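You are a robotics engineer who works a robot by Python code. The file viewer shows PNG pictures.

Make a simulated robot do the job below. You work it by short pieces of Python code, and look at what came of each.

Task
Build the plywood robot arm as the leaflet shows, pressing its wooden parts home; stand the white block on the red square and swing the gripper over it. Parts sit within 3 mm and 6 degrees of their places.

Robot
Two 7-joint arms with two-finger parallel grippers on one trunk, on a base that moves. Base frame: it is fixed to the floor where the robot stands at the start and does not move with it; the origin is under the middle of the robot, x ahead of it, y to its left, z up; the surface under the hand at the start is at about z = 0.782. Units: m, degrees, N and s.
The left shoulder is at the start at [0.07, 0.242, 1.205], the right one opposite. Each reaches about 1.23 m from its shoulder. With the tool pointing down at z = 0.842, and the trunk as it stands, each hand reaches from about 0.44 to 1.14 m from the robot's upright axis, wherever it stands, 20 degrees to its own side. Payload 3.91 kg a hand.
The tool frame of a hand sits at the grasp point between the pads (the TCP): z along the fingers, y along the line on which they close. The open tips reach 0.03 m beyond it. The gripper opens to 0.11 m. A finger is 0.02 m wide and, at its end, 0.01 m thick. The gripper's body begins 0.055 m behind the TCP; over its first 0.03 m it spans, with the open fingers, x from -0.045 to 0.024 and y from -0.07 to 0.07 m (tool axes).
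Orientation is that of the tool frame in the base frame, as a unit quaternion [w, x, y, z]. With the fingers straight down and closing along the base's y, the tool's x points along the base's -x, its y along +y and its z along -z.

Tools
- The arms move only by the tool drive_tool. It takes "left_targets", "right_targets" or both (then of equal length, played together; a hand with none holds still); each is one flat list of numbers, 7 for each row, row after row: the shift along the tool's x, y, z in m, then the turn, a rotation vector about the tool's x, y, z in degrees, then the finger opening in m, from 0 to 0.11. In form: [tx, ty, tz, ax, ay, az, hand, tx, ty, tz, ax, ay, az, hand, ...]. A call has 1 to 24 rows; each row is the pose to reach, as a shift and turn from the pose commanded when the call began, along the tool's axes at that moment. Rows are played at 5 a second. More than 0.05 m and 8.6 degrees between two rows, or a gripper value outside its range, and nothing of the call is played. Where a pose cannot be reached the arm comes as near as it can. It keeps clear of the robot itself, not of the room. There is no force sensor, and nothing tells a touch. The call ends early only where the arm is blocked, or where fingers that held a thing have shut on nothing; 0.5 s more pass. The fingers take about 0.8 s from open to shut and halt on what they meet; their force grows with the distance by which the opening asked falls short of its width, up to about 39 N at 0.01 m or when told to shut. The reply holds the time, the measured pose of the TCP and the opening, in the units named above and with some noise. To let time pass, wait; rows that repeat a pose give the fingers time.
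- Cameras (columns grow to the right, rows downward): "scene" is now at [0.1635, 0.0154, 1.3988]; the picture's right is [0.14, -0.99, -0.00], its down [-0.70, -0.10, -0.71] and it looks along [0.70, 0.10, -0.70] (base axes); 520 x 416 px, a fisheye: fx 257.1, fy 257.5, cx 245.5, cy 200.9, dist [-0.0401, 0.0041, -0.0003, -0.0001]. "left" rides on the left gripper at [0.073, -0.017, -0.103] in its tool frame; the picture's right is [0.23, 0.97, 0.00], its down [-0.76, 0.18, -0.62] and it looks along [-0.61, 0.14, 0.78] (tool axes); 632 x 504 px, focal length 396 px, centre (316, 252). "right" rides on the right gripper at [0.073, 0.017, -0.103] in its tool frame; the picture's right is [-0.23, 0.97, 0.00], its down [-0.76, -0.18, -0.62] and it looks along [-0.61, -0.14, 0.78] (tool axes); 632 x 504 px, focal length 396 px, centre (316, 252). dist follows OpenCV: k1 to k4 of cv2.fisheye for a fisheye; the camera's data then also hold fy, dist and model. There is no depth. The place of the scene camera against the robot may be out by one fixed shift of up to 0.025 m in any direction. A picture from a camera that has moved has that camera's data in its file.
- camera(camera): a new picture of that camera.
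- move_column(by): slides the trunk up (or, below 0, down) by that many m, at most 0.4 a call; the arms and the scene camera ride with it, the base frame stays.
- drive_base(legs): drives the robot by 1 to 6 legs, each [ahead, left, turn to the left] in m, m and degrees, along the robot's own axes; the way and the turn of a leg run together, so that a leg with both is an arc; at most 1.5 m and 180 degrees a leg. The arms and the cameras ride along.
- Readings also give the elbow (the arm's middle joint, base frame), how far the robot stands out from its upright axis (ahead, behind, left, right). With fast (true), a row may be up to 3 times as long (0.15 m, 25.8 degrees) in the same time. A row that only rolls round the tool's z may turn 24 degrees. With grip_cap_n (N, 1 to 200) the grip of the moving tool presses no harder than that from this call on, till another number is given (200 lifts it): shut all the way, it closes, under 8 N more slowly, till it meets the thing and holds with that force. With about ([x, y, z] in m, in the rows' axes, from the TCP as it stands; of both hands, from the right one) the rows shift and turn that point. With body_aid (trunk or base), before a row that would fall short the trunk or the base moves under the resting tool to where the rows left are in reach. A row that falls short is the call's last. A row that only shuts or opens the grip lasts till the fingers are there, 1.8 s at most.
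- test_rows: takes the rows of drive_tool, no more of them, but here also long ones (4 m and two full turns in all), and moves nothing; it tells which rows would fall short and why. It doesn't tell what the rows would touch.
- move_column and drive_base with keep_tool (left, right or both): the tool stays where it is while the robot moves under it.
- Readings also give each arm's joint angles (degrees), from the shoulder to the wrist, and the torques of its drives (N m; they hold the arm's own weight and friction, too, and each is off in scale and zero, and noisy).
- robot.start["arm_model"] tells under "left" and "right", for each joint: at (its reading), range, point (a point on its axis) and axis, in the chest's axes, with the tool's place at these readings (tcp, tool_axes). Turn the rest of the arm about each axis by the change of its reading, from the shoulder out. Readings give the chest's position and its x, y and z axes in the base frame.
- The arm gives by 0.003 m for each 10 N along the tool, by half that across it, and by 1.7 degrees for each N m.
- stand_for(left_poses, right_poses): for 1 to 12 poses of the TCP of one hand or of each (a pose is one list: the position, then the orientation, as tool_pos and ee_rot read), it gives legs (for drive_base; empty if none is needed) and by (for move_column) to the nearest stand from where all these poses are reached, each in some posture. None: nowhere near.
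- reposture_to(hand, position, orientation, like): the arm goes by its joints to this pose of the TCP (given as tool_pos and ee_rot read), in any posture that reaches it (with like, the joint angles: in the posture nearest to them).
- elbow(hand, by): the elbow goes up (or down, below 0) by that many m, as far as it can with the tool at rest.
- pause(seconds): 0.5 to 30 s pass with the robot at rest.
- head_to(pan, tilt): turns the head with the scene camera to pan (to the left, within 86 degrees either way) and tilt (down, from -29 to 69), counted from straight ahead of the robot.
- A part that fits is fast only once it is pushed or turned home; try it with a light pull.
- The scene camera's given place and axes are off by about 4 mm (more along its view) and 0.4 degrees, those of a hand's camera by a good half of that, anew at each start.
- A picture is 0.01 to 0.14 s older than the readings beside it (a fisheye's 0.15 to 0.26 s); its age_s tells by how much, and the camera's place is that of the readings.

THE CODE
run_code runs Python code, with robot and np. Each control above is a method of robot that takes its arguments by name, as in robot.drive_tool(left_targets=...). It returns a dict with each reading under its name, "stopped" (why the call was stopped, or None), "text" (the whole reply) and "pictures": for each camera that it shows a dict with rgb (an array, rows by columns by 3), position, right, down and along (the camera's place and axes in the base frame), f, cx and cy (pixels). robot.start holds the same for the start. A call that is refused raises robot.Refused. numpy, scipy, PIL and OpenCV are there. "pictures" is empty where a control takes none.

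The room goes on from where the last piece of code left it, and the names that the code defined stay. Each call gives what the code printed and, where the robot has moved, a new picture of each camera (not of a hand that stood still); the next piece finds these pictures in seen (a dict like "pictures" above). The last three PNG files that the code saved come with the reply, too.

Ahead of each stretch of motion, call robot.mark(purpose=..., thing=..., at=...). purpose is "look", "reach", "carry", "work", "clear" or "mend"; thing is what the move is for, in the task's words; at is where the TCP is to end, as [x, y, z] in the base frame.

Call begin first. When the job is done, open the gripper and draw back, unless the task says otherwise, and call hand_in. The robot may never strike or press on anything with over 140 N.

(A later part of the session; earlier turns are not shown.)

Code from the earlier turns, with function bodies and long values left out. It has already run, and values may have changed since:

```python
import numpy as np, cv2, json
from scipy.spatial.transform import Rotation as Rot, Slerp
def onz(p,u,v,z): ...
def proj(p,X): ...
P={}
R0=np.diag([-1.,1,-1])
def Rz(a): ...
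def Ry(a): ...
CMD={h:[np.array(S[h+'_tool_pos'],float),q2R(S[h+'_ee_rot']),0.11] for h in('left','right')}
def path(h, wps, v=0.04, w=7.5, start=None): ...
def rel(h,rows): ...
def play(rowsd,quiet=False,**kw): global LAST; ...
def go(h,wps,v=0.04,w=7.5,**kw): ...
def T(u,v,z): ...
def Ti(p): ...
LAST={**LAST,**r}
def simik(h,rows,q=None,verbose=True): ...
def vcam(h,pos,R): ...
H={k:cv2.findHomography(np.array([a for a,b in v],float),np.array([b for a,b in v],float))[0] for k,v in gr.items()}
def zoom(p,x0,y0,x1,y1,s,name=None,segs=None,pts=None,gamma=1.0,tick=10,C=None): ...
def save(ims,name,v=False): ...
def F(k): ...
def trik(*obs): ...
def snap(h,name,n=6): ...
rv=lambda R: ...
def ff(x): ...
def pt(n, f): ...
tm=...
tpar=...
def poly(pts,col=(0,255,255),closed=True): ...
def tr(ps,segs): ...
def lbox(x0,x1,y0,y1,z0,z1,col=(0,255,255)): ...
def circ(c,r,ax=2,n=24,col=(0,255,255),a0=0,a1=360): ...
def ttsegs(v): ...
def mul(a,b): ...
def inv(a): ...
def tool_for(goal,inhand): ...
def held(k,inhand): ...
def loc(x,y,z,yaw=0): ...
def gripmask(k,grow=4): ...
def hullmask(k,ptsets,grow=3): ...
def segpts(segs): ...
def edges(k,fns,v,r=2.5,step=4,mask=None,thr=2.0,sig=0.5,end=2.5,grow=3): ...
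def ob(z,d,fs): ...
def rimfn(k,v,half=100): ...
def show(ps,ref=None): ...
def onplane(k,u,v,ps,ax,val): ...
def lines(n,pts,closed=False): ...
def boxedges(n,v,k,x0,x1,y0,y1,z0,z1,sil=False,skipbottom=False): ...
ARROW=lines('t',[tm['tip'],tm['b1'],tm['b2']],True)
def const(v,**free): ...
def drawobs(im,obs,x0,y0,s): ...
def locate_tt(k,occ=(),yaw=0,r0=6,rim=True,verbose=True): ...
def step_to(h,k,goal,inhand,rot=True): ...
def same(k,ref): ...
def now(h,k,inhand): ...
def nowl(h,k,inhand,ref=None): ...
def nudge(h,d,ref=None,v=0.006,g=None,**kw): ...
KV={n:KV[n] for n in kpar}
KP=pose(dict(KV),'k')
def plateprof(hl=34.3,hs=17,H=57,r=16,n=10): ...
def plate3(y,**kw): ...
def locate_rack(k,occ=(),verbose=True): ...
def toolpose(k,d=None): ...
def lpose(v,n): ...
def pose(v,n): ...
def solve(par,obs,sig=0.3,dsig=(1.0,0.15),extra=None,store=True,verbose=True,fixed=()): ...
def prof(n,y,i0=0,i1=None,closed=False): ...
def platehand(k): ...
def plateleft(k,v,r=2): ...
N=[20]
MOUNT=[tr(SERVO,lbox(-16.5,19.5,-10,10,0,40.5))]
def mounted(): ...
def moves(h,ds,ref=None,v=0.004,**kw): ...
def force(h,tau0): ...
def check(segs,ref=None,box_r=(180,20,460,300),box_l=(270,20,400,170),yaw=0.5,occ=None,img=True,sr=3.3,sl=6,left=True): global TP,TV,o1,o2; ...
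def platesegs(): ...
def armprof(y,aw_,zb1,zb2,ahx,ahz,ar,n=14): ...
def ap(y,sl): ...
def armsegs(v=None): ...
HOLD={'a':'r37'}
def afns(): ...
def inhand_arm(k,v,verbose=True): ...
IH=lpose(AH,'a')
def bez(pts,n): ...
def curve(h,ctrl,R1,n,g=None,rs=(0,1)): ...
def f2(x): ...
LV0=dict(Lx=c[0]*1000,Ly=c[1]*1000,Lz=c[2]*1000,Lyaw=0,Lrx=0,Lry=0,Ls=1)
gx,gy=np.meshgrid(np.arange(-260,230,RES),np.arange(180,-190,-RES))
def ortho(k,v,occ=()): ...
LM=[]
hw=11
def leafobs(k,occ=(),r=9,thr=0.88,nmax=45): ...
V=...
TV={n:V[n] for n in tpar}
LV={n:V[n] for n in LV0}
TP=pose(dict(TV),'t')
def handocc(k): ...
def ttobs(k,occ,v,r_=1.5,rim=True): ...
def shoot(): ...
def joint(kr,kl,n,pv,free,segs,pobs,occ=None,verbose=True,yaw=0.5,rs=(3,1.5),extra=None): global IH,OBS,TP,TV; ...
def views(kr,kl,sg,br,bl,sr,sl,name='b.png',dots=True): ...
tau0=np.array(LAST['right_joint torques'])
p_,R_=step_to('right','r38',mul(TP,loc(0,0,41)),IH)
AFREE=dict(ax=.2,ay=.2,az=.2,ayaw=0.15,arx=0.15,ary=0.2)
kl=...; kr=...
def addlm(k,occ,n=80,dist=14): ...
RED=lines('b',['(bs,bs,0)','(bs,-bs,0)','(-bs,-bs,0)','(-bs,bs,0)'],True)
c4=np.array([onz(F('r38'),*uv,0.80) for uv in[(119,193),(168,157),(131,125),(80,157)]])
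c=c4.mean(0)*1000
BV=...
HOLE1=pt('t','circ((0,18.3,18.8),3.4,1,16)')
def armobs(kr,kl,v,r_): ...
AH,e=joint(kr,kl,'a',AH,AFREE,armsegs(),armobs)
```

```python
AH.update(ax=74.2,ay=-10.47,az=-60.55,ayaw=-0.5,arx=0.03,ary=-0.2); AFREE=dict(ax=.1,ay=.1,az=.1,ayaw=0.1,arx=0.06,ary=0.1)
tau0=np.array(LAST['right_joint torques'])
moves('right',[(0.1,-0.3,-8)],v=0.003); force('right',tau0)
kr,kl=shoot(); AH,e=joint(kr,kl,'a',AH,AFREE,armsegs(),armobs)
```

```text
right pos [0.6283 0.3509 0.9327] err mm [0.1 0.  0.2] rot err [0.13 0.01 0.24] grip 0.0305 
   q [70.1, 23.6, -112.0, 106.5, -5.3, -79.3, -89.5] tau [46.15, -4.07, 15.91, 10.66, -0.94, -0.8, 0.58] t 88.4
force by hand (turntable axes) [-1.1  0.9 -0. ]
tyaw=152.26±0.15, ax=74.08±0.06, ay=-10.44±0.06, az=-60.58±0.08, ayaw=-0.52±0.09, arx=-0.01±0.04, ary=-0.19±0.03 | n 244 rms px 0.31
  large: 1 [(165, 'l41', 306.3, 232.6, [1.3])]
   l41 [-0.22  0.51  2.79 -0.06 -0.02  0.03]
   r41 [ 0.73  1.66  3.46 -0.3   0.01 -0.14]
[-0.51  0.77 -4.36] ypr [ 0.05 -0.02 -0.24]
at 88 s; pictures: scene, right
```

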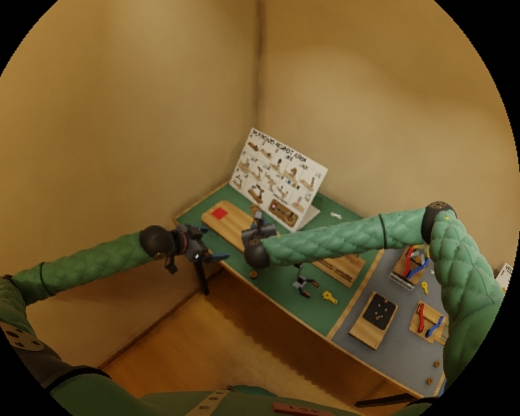

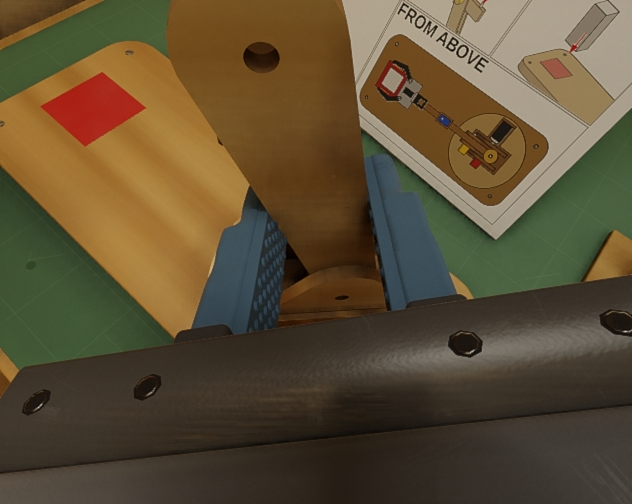

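```python
robot.mark(purpose='work',thing='press the lower arm home',at=[float(x) for x in CMD['right'][0]-[0,0,0.007]])
moves('right',[(0.4,-0.6,-4),(0.4,-0.6,-11.2)],v=0.003); force('right',tau0)
kr,kl=shoot(); _,e=joint(kr,kl,'a',AH,AFREE,armsegs(),armobs,verbose=False)
if e[2]<-10.3:
    moves('right',[(0,0,6.5)],v=0.004); force('right',tau0)
    kr,kl=shoot(); _,e=joint(kr,kl,'a',AH,AFREE,armsegs(),armobs,verbose=False)
views(kr,kl,tr(TP,ttsegs(TV))+tr(held(kr,IH),armsegs()),(230,60,560,340),(250,20,400,290),2.8,3.8)
```

```text
right pos [0.6272 0.3503 0.9268] err mm [-0.9 -1.3  5.5] rot err [-0.11 -0.06  0.41] grip 0.0305 
   q [69.6, 23.3, -112.1, 105.7, -5.6, -78.8, -89.4] tau [36.43, -3.25, 7.78, 7.82, 1.0, -0.48, 0.8] t 89.6
force by hand (turntable axes) [ -2.7   2.1 -12.4]
[ -0.12  -0.19 -11.88] ypr [-0.06  0.09 -0.04]
right pos [0.6273 0.3505 0.9268] err mm [-0.8 -1.1 -1. ] rot err [ 0.01 -0.03 -0.01] grip 0.0305 
   q [69.6, 23.4, -112.0, 105.9, -5.6, -79.1, -89.4] tau [46.59, -3.25, 15.61, 10.5, -1.37, -1.46, 0.81] t 90.3
force by hand (turntable axes) [-3.5  2.8  3.2]
[  0.1   -0.36 -11.89] ypr [-0.06  0.05 -0.03]
at 90 s; pictures: scene, right, b.png
```

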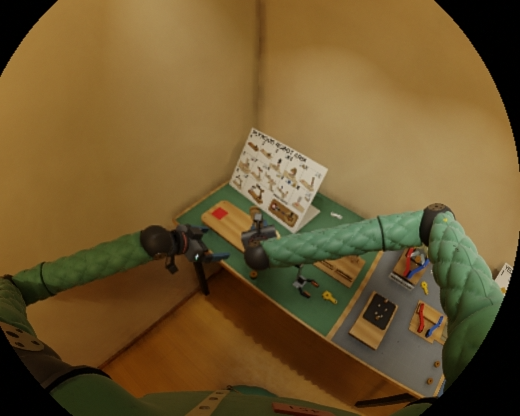

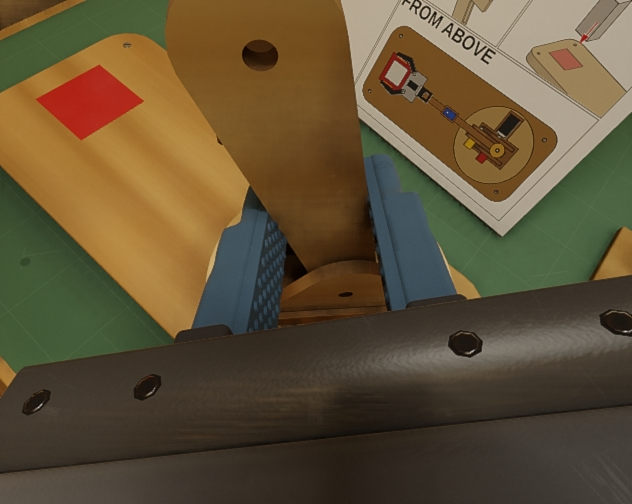

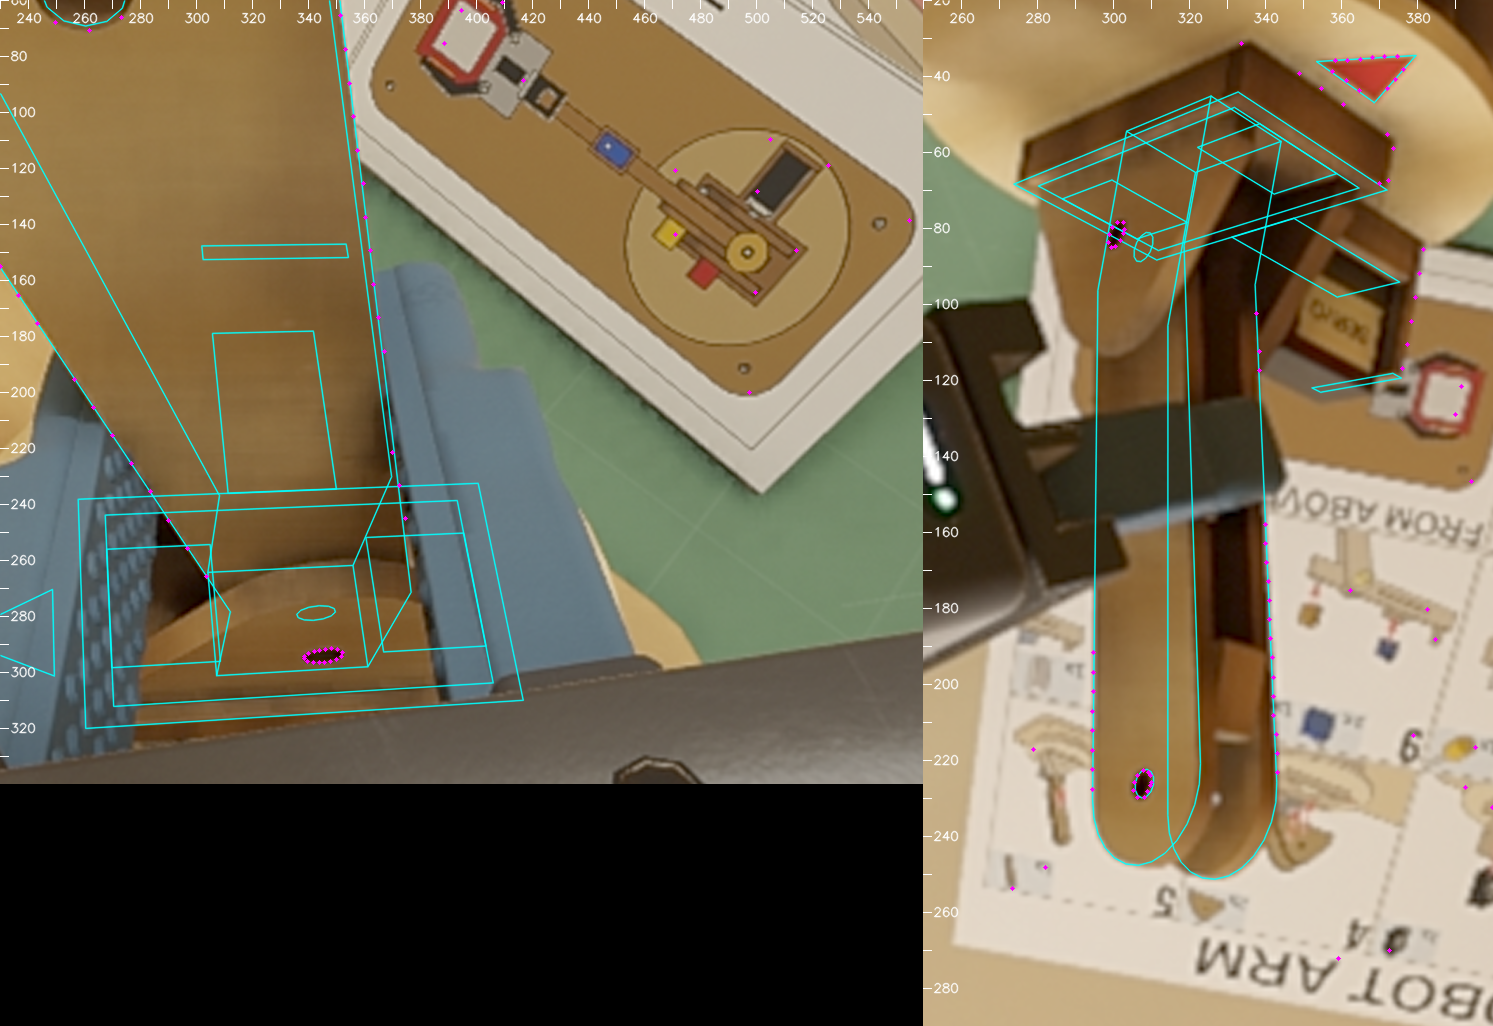

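```python
moves('right',[(0.3,0,2)],v=0.004); force('right',tau0)
kr,kl=shoot(); _,e=joint(kr,kl,'a',AH,AFREE,armsegs(),armobs,verbose=False)
ARM=loc(0,0,-11.6); MOUNT.append(tr(ARM,armsegs()))
al=np.radians(40)
def pin_inhand(gap=1.5):
    # pin frame: origin at the head's underside, z toward the head's top
    Rp=Ry(40); corner=np.array([-10,0,-30.]); return ((corner-Rp@[0,0,gap])/1000,Rp)
IHp=pin_inhand()
RP_=(mul(KP,loc(KV['rx_'],KV['ry_'],KV['rz_']-16))[0],Rz(133))
pg,Rg=tool_for(RP_,IHp); print(Ti(pg),Rot.from_matrix(Rg@R0).as_euler('ZYX',degrees=True),'cam',Ti(vcam('right',pg,Rg)['position']),'wrist',Ti(pg-0.19*Rg[:,2]))
c,Rc,_=CMD['right']; back=c-0.045*Rc[:,2]
save_=CMD['right']; CMD['right']=[back,Rc,0.05]
pre=pg-0.03*Rg[:,2]+[0,0,0.005]
rows=curve('right',[back+T(-0.0,-0.05,0.04),pre+T(0,-0.02,0.07),pre],Rg,18,g=0.032,rs=(0,0.95)); CMD['right']=save_
print(np.linalg.norm(rv(Rc.T@Rg)))
for q,R,_ in rows[::2]: print(Ti(q),'tips',Ti(q+0.03*R[:,2]),'cam',Ti(vcam('right',q,R)['position']),'body',[np.round(mul(inv(TP),(q+R@[x,s_*0.07,-0.06],R))[0]*1000) for s_ in(-1,1) for x in(-0.045,0.024)])
print(robot.test_rows(right_targets=rel('right',[(back,Rc,0.05)]+rows+[(pg,Rg,0.03)]))['text']); o=simik('right',rows)
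```

```text
right pos [0.6283 0.3504 0.931 ] err mm [ 0.4 -1.3  1.2] rot err [0.28 0.22 0.03] grip 0.0305 
   q [69.8, 23.6, -111.7, 106.4, -5.5, -79.3, -89.3] tau [46.56, -5.31, 14.79, 10.45, -0.87, -1.28, 0.49] t 91.0
force by hand (turntable axes) [-2.8  3.2  1.1]
[-0.35  0.38 -7.44] ypr [-0.23 -0.14 -0.02]
[0.8218 0.0099 0.8644] [133. -40.  -0.] cam [ 0.8615 -0.1069  0.8964] wrist [ 0.8767 -0.0992  1.01  ]
149.9323470760462
[0.6708 0.1274 0.9552] tips [0.6919 0.1427 0.9403] cam [0.6289 0.0962 1.0714] body [array([ 87., 136.,  87.]), array([ 95., 100., 146.]), array([-51., 145., 114.]), array([-42., 110., 172.])]
[0.6813 0.1069 0.9637] tips [0.7008 0.1196 0.9448] cam [0.6622 0.0735 1.0851] body [array([ 78., 130., 121.]), array([ 68.,  88., 174.]), array([-58., 163., 120.]), array([-69., 121., 173.])]
[0.6997 0.0842 0.9675] tips [0.7164 0.0949 0.945 ] cam [0.7031 0.0442 1.0884] body [array([ 54., 116., 150.]), array([ 25.,  71., 194.]), array([-71., 174., 125.]), array([-100.,  129.,  169.])]
[0.7235 0.0607 0.9669] tips [0.7363 0.0703 0.9415] cam [0.7471 0.0106 1.0816] body [array([ 17.,  95., 172.]), array([-28.,  53., 203.]), array([-88., 178., 131.]), array([-133.,  136.,  162.])]
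[0.7499 0.0382 0.962 ] tips [0.7581 0.0477 0.9347] cam [ 0.7895 -0.0248  1.0654] body [array([-29.,  71., 185.]), array([-87.,  35., 200.]), array([-108.,  176.,  136.]), array([-165.,  140.,  151.])]
[0.7763 0.0184 0.9531] tips [0.7796 0.0285 0.925 ] cam [ 0.8263 -0.059   1.041 ] body [array([-82.,  46., 189.]), array([-146.,   21.,  187.]), array([-128.,  168.,  139.]), array([-193.,  143.,  137.])]
[0.8001 0.0027 0.9402] tips [0.7987 0.0145 0.9127] cam [ 0.8537 -0.0893  1.0102] body [array([-134.,   23.,  182.]), array([-200.,   10.,  163.]), array([-148.,  156.,  140.]), array([-213.,  143.,  122.])]
[ 0.8185 -0.0071  0.9237] tips [0.813  0.0071 0.8978] cam [ 0.8689 -0.1125  0.9747] body [array([-182.,    3.,  163.]), array([-243.,    5.,  130.]), array([-165.,  140.,  138.]), array([-225.,  142.,  105.])]
[ 0.829  -0.0095  0.9037] tips [0.8205 0.0076 0.8805] cam [ 0.8694 -0.1258  0.9365] body [array([-220.,  -10.,  133.]), array([-271.,    7.,   89.]), array([-175.,  123.,  132.]), array([-226.,  139.,   88.])]
every row is in reach
right end q [ 43.  46. -63.  96.  88. -54. -50.] elbow(T) [ 0.7476 -0.5957  1.1258] max elbow v -0.3602185572374276 min elbow z 1.1258102263436724 max err 7.241797290077121e-06
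at 91 s; pictures: scene, right
```

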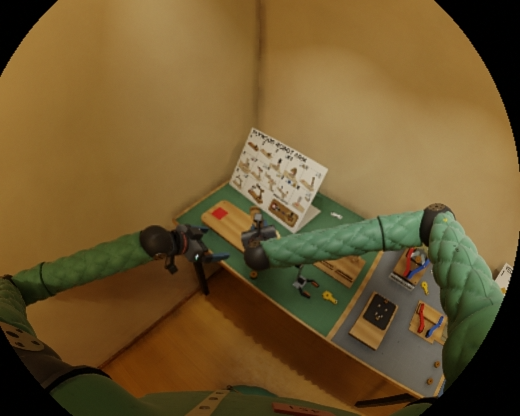

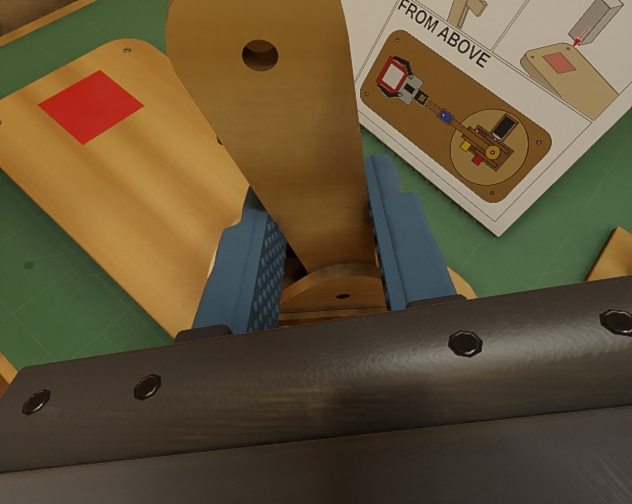

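```python
MOUNT.pop()
robot.mark(purpose='work',thing='lift the lower arm clear and press it home again',at=[float(x) for x in CMD['right'][0]-[0,0,0.004]])
moves('right',[(0.1,0,11)],v=0.006); force('right',tau0)
kr,kl=shoot(); AH,e=joint(kr,kl,'a',AH,dict(ax=.3,ay=.3,az=.3,ayaw=0.1,arx=0.15,ary=0.3),armsegs(),armobs)
```

```text
right pos [0.6273 0.3515 0.94  ] err mm [-0.5 -0.3 -0.8] rot err [-0.01 -0.16 -0.09] grip 0.0305 
   q [70.9, 23.4, -112.0, 107.1, -4.2, -80.0, -89.6] tau [46.45, -5.02, 15.5, 10.12, -1.25, -0.68, 0.69] t 91.8
force by hand (turntable axes) [-0.3 -0.5  0.1]
tyaw=152.39±0.15, ax=73.97±0.09, ay=-10.34±0.08, az=-60.64±0.13, ayaw=-0.46±0.10, arx=0.11±0.07, ary=-0.09±0.03 | n 252 rms px 0.31
  large: 1 [(122, 'r45', 369.3, 196.9, [-1.4])]
   l45 [-0.83  1.65  1.48 -0.01  0.1   0.07]
   r45 [ 0.02  1.76  1.69 -0.18  0.14  0.02]
[0.06 0.16 1.91] ypr [-0.37  0.13  0.02]
at 92 s; pictures: scene, right
```

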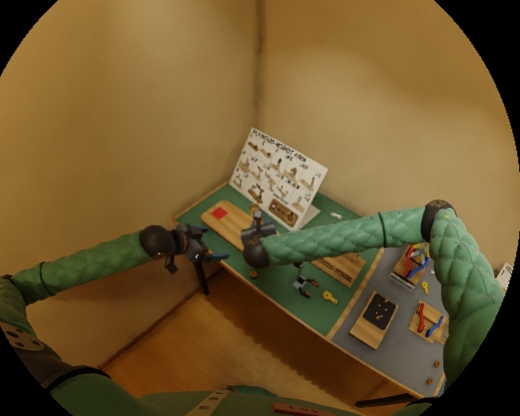

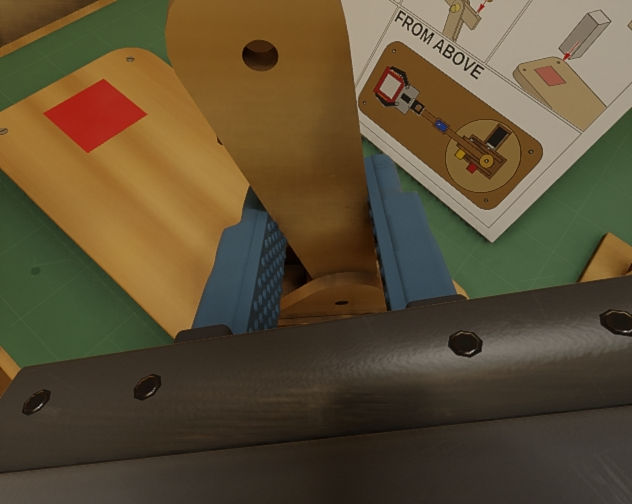

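```python
moves('right',[(-0.2,0,-9)],v=0.003); f=force('right',tau0)
if f[2]>-4:
    moves('right',[(0,0,-17),(0,0,-17),(0,0,-17)],v=0.003); force('right',tau0)
kr,kl=shoot(); AH2,e=joint(kr,kl,'a',AH,dict(ax=.5,ay=.5,az=.5,ayaw=0.1,arx=0.3,ary=0.3),armsegs(),armobs)
```

```text
right pos [0.6268 0.3521 0.9318] err mm [-1.2  0.4 -0. ] rot err [ 0.05 -0.14 -0.17] grip 0.0305 
   q [70.3, 23.3, -112.2, 106.4, -4.9, -79.7, -89.3] tau [45.41, -5.95, 16.2, 10.75, -1.11, -0.71, 0.72] t 92.9
force by hand (turntable axes) [-0.1  1.1  0.5]
right pos [0.628  0.3526 0.9261] err mm [ 0.   0.9 11.3] rot err [ 0.92 -0.63 -0.19] grip 0.0305 
   q [69.6, 22.9, -112.4, 105.2, -6.4, -79.4, -88.6] tau [25.1, -3.67, -0.9, 7.34, 3.75, 1.51, 0.74] t 94.6
force by hand (turntable axes) [  1.6   1.8 -30.7]
tyaw=152.17±0.15, ax=74.66±0.17, ay=-10.11±0.12, az=-59.04±0.24, ayaw=-0.47±0.09, arx=1.21±0.12, ary=0.04±0.05 | n 233 rms px 0.25
  large: 1 [(112, 'r46', 375.7, 247.0, [-1.3])]
   l46 [-0.3   0.35  1.57 -0.08  0.06 -0.01]
   r46 [ 1.68  1.07  2.34 -0.29  0.17 -0.01]
[ -0.09  -0.32 -11.9 ] ypr [-0.2   0.24  0.05]
at 95 s; pictures: scene, right
```

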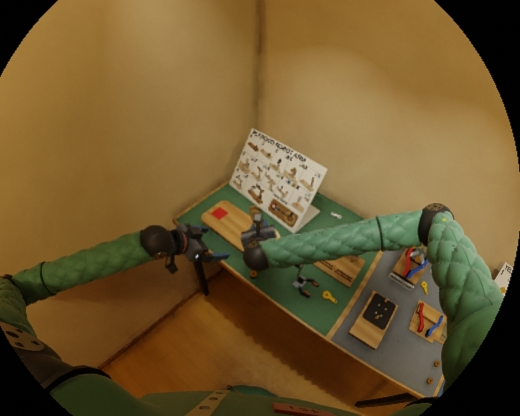

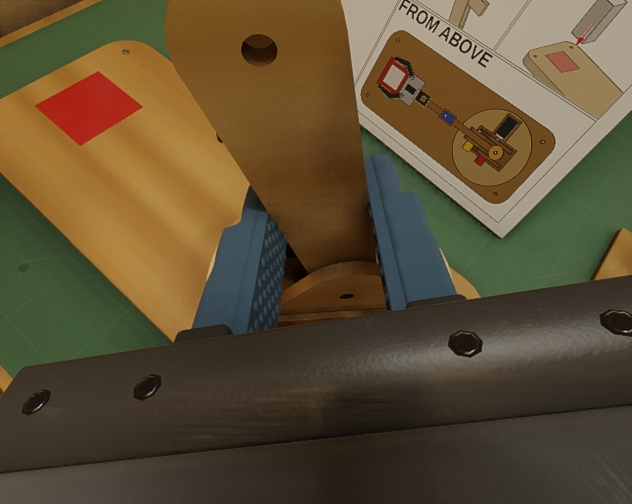

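```python
moves('right',[(0,0,10.5),(0,0,12),(0,0,13.3)],v=0.004); force('right',tau0)
kr,kl=shoot(); AH2,e=joint(kr,kl,'a',AH2,dict(ax=.5,ay=.5,az=.5,ayaw=0.1,arx=0.4,ary=0.3),armsegs(),armobs)
```

```text
right pos [0.6283 0.3526 0.9263] err mm [ 0.3  0.9 -1.8] rot err [ 0.4  -0.22 -0.11] grip 0.0305 
   q [69.8, 23.1, -112.2, 105.8, -5.8, -79.6, -88.9] tau [49.86, -4.98, 18.06, 11.26, -1.8, -0.87, 0.6] t 95.7
force by hand (turntable axes) [-0.2 -0.2  4.3]
tyaw=152.10±0.15, ax=74.51±0.14, ay=-10.14±0.11, az=-59.26±0.20, ayaw=-0.48±0.09, arx=0.97±0.10, ary=0.04±0.05 | n 240 rms px 0.27
   l47 [-0.22  0.49  1.18 -0.16 -0.04 -0.03]
   r47 [ 0.19  1.54  2.86 -0.25  0.04 -0.06]
[ -0.15   0.02 -11.96] ypr [-0.21  0.21  0.23]
at 96 s; pictures: scene
```

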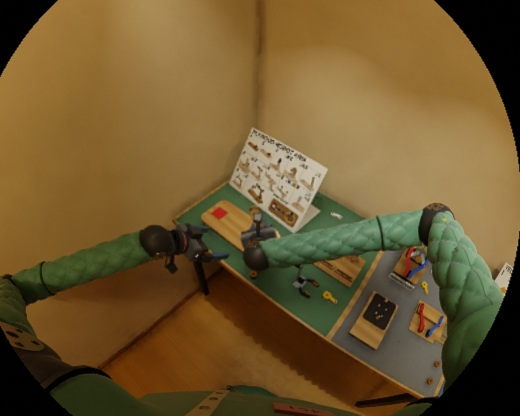

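```python
robot.mark(purpose='clear',thing='lower arm',at=[float(x) for x in CMD['right'][0]-0.045*CMD['right'][1][:,2]])
k0=kr
go('right',[(None,None,0.046)]); force('right',tau0)
kr,kl=shoot()
MOUNT.append(tr(ARM,armsegs()))
def nobs(kr,kl,v,r_): return sum([edges(k,RED,dict(v),r=r_,step=8,thr=10,sig=0.3,mask=hullmask(k,mounted()+(handocc(kr) if k==kl else []))) for k in(kr,kl)],[])
NUL=dict(nx=0,ny=0,nz=0,nyaw=0)
joint(k0,'l'+k0[1:],'n',NUL,{},lbox(0,1,0,1,0,1),nobs,verbose=False)
joint(kr,kl,'n',NUL,{},lbox(0,1,0,1,0,1),nobs,verbose=False)
views(kr,kl,tr(TP,ttsegs(TV))+tr(mul(TP,ARM),armsegs()),(150,0,560,340),(250,20,400,290),2.5,3.4)
```

```text
right pos [0.629  0.3529 0.9282] err mm [1.  1.2 0.1] rot err [-0.07  0.01 -0.4 ] grip 0.0454 
   q [70.0, 23.2, -112.0, 106.0, -5.0, -79.5, -89.3] tau [46.92, -5.29, 14.82, 10.16, -1.1, -0.7, 0.61] t 96.5
force by hand (turntable axes) [-0.5 -0.  -0.4]
[16.78 20.44 79.84] ypr [120.47  59.26  34.34]
[16.48 20.4  82.78] ypr [119.81  58.72  33.73]
at 97 s; pictures: scene, right, b.png
```

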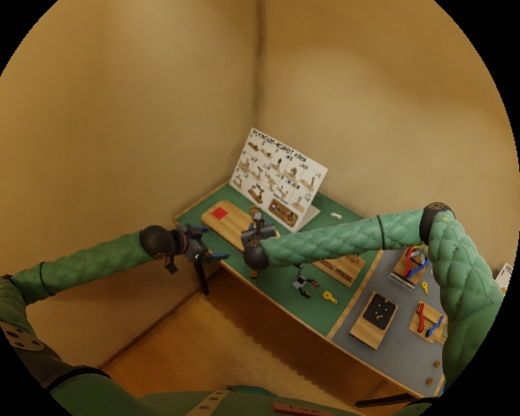

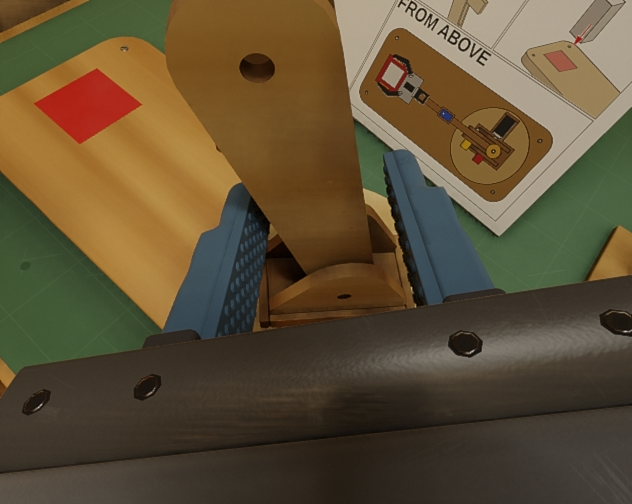

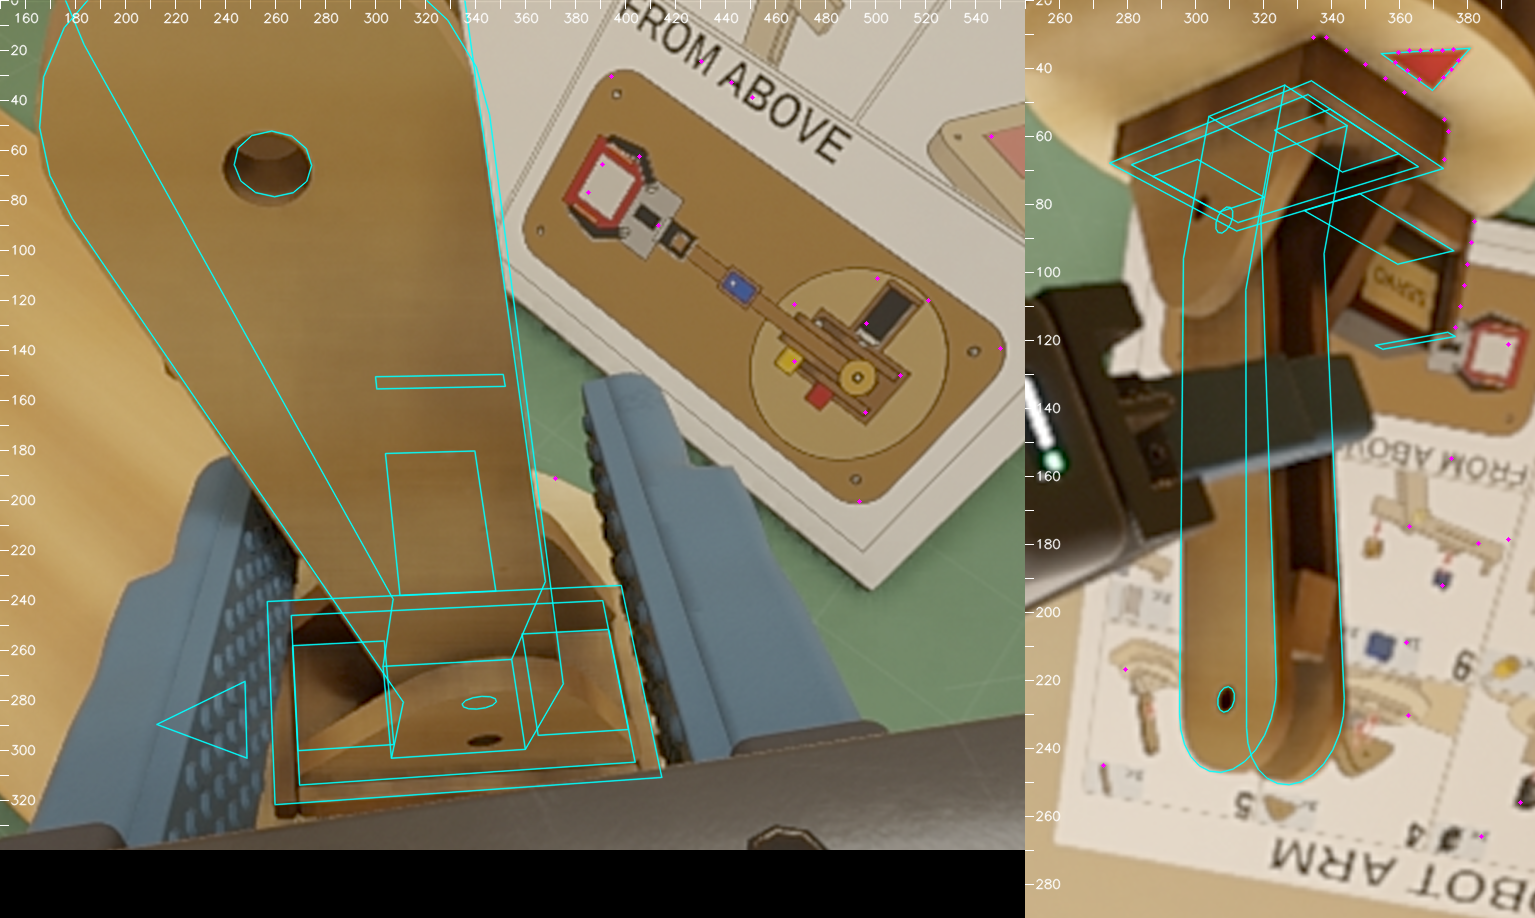

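```python
c,Rc,_=CMD['right']; back=c-0.045*Rc[:,2]
r1=path('right',[(back,None,None)],v=0.016)
save_=CMD['right']; CMD['right']=list(r1[-1])
rows=curve('right',[back+T(-0.0,-0.05,0.04),pre+T(0,-0.02,0.07),pre],Rg,21,g=0.032,rs=(0,0.92)); CMD['right']=save_
robot.mark(purpose='reach',thing='red pin',at=[float(x) for x in pg])
play({'right':r1+rows})
kr,kl=shoot()
def pinsegs(L=38,r=7.5,h=16,rs=3): return poly(circ((0,0,0),r,2,20))+poly(circ((0,0,h),r,2,20))+poly(circ((0,0,-L),rs,2,12))+[((0,0,-L),(0,0,h))]
OBS=[]
views(kr,kl,tr(RP_,pinsegs(0))+tr((mul(KP,loc(KV['yx'],KV['yy'],KV['yz']-16))[0],np.eye(3)),pinsegs(0)),(150,0,500,330),(110,0,270,170),3,4.5)
```

```text
right pos [0.8008 0.225  0.8929] err mm [ 1.7 -1.   0.5] rot err [ 0.08  0.04 -0.08] grip 0.0335 
   q [42.5, 46.0, -63.2, 95.7, 87.7, -53.5, -50.2] tau [39.01, 9.84, 16.03, 13.13, 0.11, 0.01, 0.63] t 101.7
at 102 s; pictures: scene, right, b.png
```

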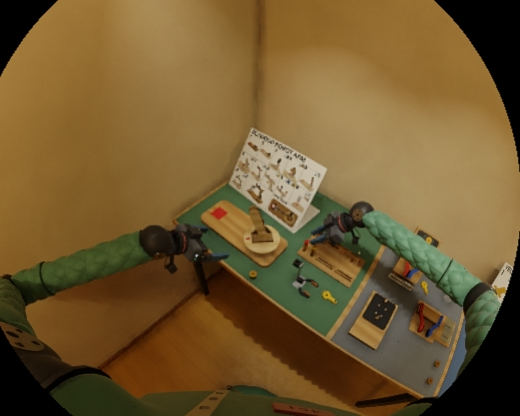

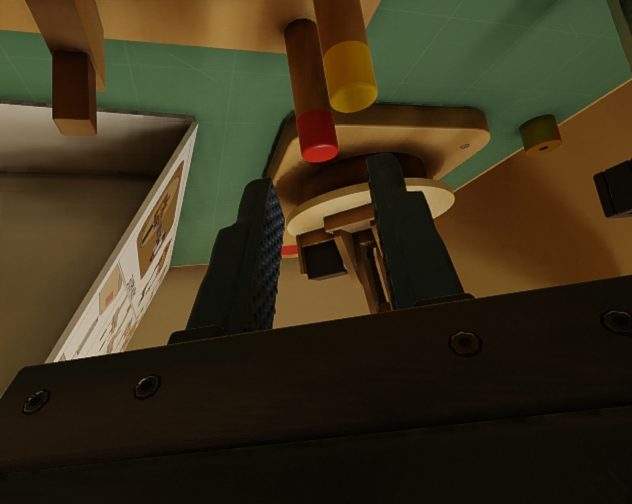

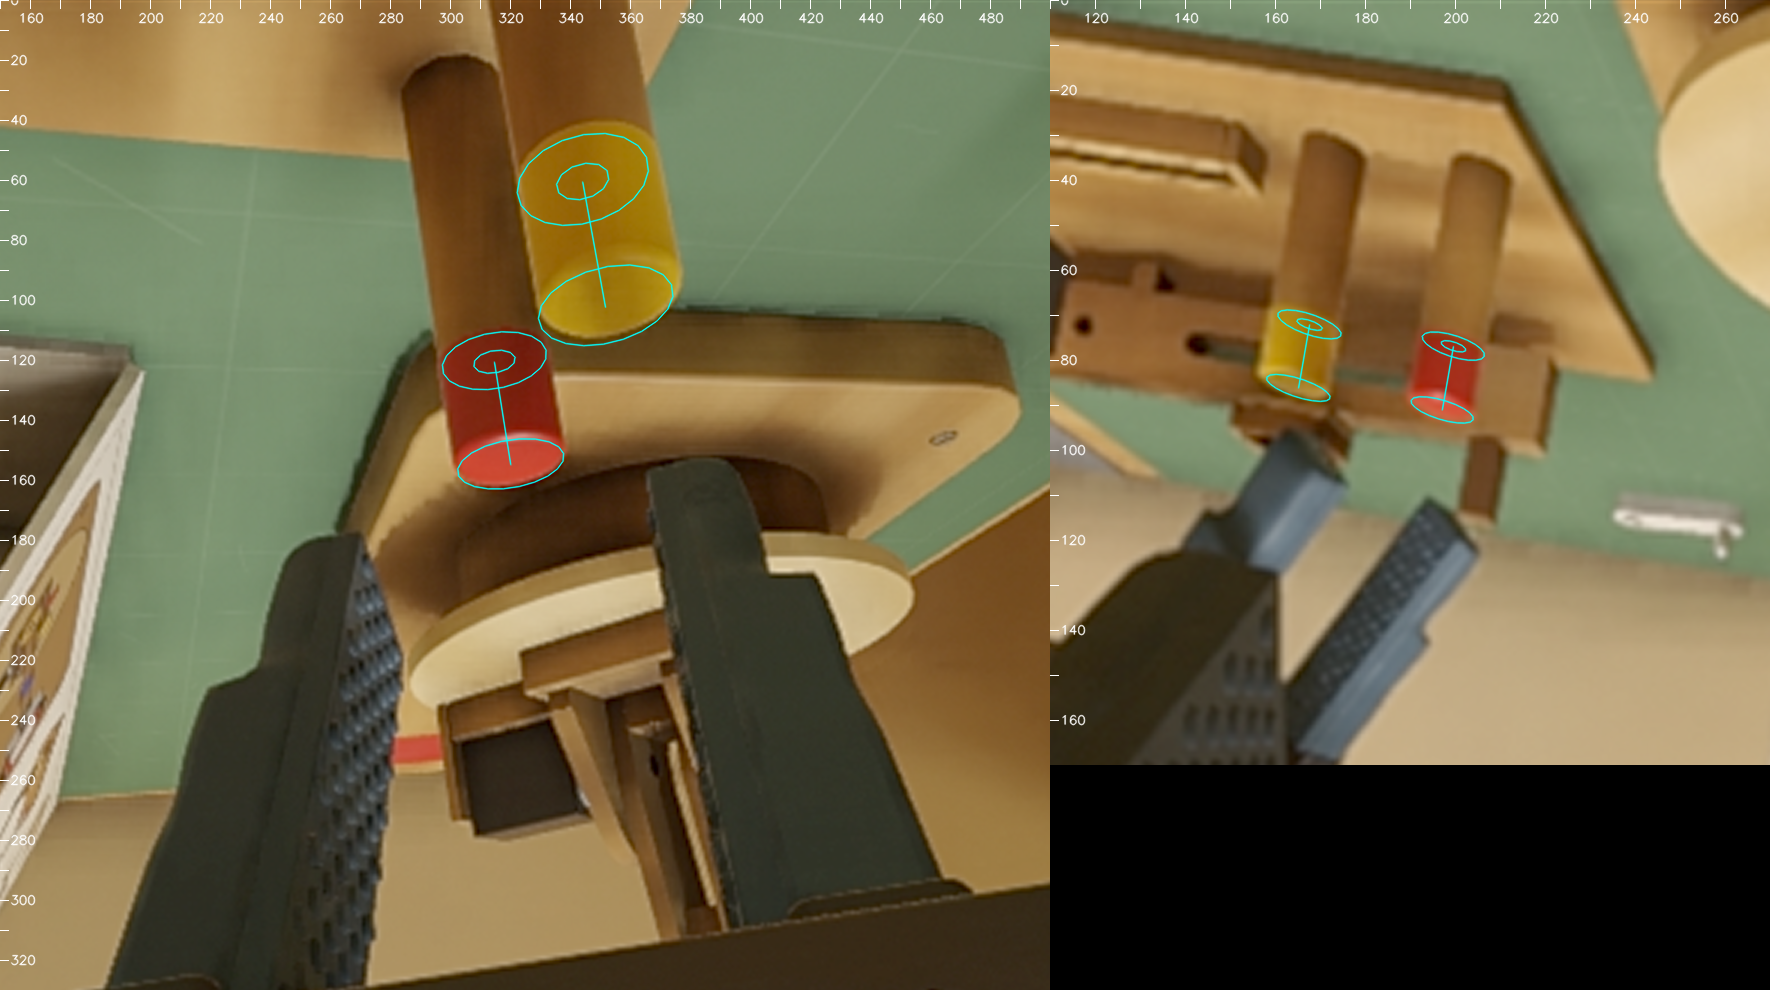

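```python
def cylfns(n,v,k,r,z0,z1,cx=0,cy=0,ends=(True,True)):
    p,R=pose(dict(v),n); ev=lambda e: eval(str(e),globals(),dict(v)); o=R.T@(F(k)['position']-p)*1000-[ev(cx),ev(cy),0]; a0=np.degrees(np.arctan2(o[1],o[0])); da=np.degrees(np.arccos(min(1,ev(r)/np.hypot(o[0],o[1]))))
    out=[pt(n,f'[({cx}+{r}*{np.cos(a)},{cy}+{r}*{np.sin(a)},{z0}),({cx}+{r}*{np.cos(a)},{cy}+{r}*{np.sin(a)},{z1})]') for a in np.radians([a0-da,a0+da])]
    for z,see,use in((z0,o[2]<ev(z0),ends[0]),(z1,o[2]>ev(z1),ends[1])):
        if use: out.append(pt(n,f'circ(({cx},{cy},{z}),{r},2,20,a0={a0+da if see else a0-da},a1={a0+360-da if see else a0+da})'))
    return out
HOLD.clear()
lo=leafobs(kl,mounted(),nmax=30); solve(const(LV),lo,verbose=False)
yp=mul(KP,loc(KV['yx'],KV['yy'],KV['yz']-16))[0]*1000
QV=dict(qx=RP_[0][0]*1000,qy=RP_[0][1]*1000,qz=RP_[0][2]*1000,qyaw=0,qr=7.5,qh=16,Yx=yp[0],Yy=yp[1],Yz=yp[2]-1,Yyaw=0,Yr=8)
for r_ in(3,1.5):
    o=sum([edges(k,cylfns('q',QV,k,'qr',0,'qh')+cylfns('Y',QV,k,'Yr',0,'qh'),dict(QV),r=r_,step=3,thr=6,sig=0.3) for k in(kr,kl,'r14')],[])
    o+=ttobs(kr,mounted(),TV,r_)
    QV=solve({**const(TV),**const(LV),**const(QV,qx=2,qy=2,qz=2,qr=1,qh=1,Yx=2,Yy=2,Yz=2,Yr=1)},o+lo,verbose=r_<2); QV={n:QV[n] for n in('qx','qy','qz','qyaw','qr','qh','Yx','Yy','Yz','Yyaw','Yr')}
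RP_=(pose(dict(QV),'q')[0],Rz(133))
pg,Rg=step_to('right',kr,RP_,IHp)
go('right',[(pg+[0,0,0.008],Rg,0.03,0.014),(pg,Rg,None,0.005)])
kr,kl=shoot()
lo=leafobs(kl,mounted(),nmax=30); solve(const(LV),lo,verbose=False)
for r_ in(5,1.5):
    o=edges(kr,cylfns('q',QV,kr,'qr',0,'qh')+cylfns('Y',QV,kr,'Yr',0,'qh'),dict(QV),r=r_,step=3,thr=6,sig=0.3)+ttobs(kr,mounted(),TV,r_)
    solve({**const(TV),**const(QV)},o,verbose=r_<2)
show(held(kr,IHp),RP_)
OBS=o; views(kr,kl,tr(held(kr,IHp),pinsegs(0)),(150,50,500,330),(110,0,270,170),3,4.5)
```

```text
qx=778.51±0.36, qy=248.18±0.22, qz=834.95±0.23, qr=7.79±0.04, qh=15.29±0.08, Yx=789.05±0.41, Yy=212.00±0.25, Yz=834.86±0.27, Yr=7.91±0.04 | n 243 rms px 0.30
  large: 2 [(144, 'r14', 340.6, 45.4, [-1.5]), (188, 'r14', 369.9, 120.5, [-1.6])]
   l49 [-0.35 -0.24  1.06 -0.04 -0.05  0.09]
   r14 [-0.77 -0.53  2.55  0.07  0.04 -0.03]
   r49 [-1.02  1.06 -0.15  0.16  0.11 -0.05]
right pos [0.7855 0.2393 0.866 ] err mm [-0.9 -0.6  1. ] rot err [-0.12 -0.11 -0.29] grip 0.0305 
   q [42.5, 43.7, -65.1, 93.4, 86.1, -52.1, -50.1] tau [40.19, 8.78, 15.69, 13.42, 0.21, 0.06, 0.73] t 102.8
 | n 73 rms px 0.43
   r50 [ 0.63 -0.09 -3.23  1.22  0.67 -0.05]
[ 1.21  0.42 -1.86] ypr [-0.16 -1.   -0.2 ]
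at 103 s; pictures: scene, right, b.png
```

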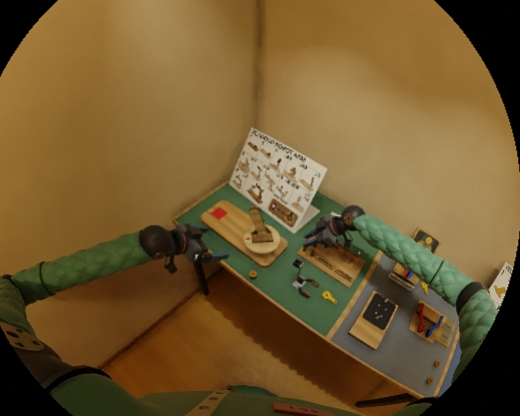

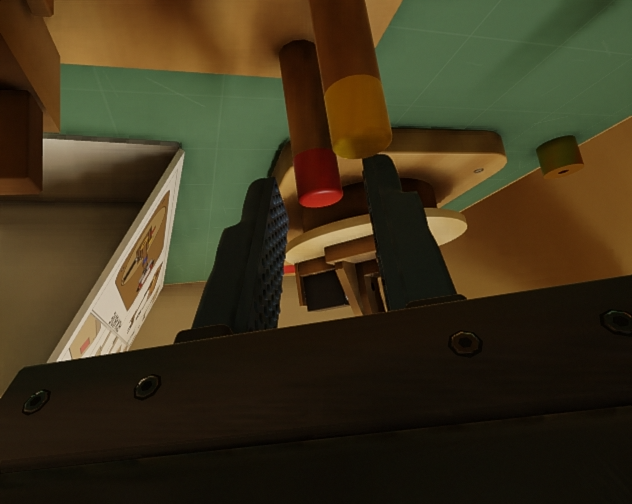

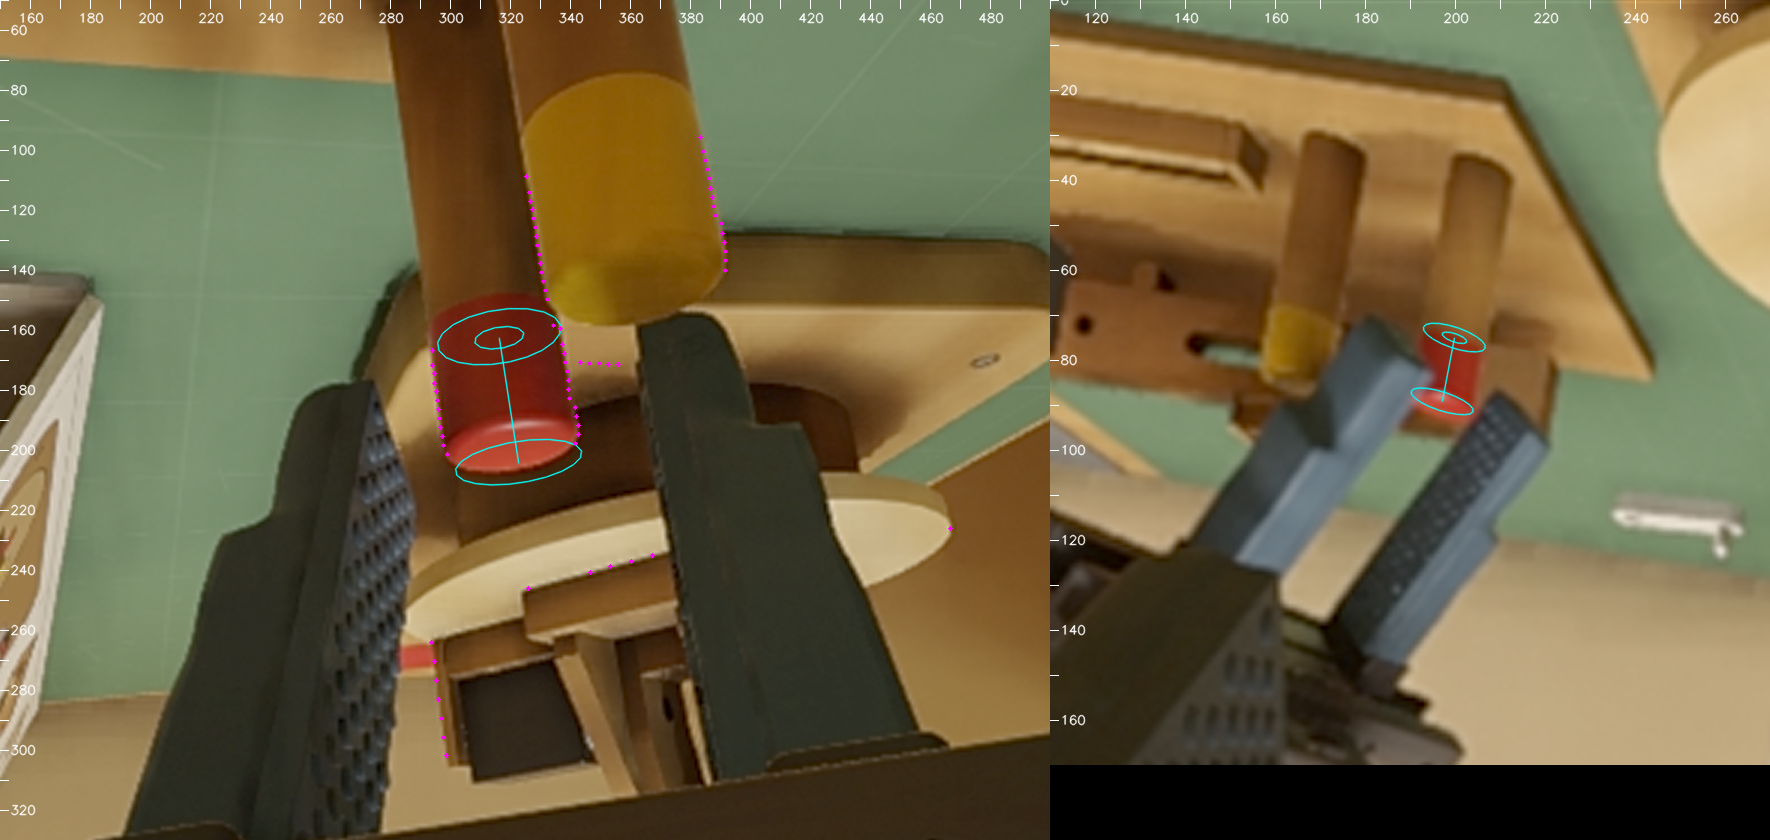

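```python
P[kr]['delta']=P['r49']['delta'].copy()
for r_ in(6,3,1.5):
    o=edges(kr,cylfns('q',QV,kr,'qr',0,'qh')+cylfns('Y',QV,kr,'Yr',0,'qh'),dict(QV),r=r_,step=3,thr=5,sig=0.4)
    solve({**const(TV),**const(QV)},o,verbose=r_<2,dsig=(1.5,0.1))
show(held(kr,IHp),RP_); e=mul(inv(RP_),held(kr,IHp))[0]
if np.abs(e).max()<0.0035:
    c=CMD['right'][0]-RP_[1]@e
    go('right',[(c,None,0.026),(None,None,0.0)])
    kr,kl=shoot(); kgrip=kr
    robot.mark(purpose='carry',thing='red pin',at=[float(x) for x in mul(TP,loc(0,49,31))[0]])
    go('right',[(c+[0,0,0.02],None,None,0.007),(c+[0,0,0.06],None,None,0.012)])
    kr,kl=shoot(); OBS=[]
    lo=leafobs(kl,mounted(),nmax=30); solve(const(LV),lo,verbose=False)
    views(kr,kl,tr(held(kr,IHp),pinsegs(38)),(220,20,420,260),(150,40,270,190),4.5,7)
```

```text
| n 120 rms px 0.36
   r50 [-0.    0.99  3.1  -0.02 -0.02 -0.08]
[0.93 0.45 1.13] ypr [-0.19  0.38  0.14]
right pos [0.7885 0.2401 0.8642] err mm [1.1 0.5 0.3] rot err [-0.12 -0.11 -0.29] grip 0.0142 
   q [42.5, 43.6, -65.0, 93.1, 86.3, -52.2, -50.3] tau [41.29, 8.71, 15.44, 12.73, 0.0, 0.0, 0.7] t 103.5
right pos [0.7873 0.2408 0.9233] err mm [-0.1  1.2 -0.6] rot err [-0.12 -0.11 -0.29] grip 0.0142 
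   q [44.8, 45.4, -63.6, 97.6, 86.3, -55.2, -46.1] tau [40.34, 8.08, 17.59, 13.29, 0.09, -0.05, 0.83] t 105.4
at 105 s; pictures: scene, right, b.png
```

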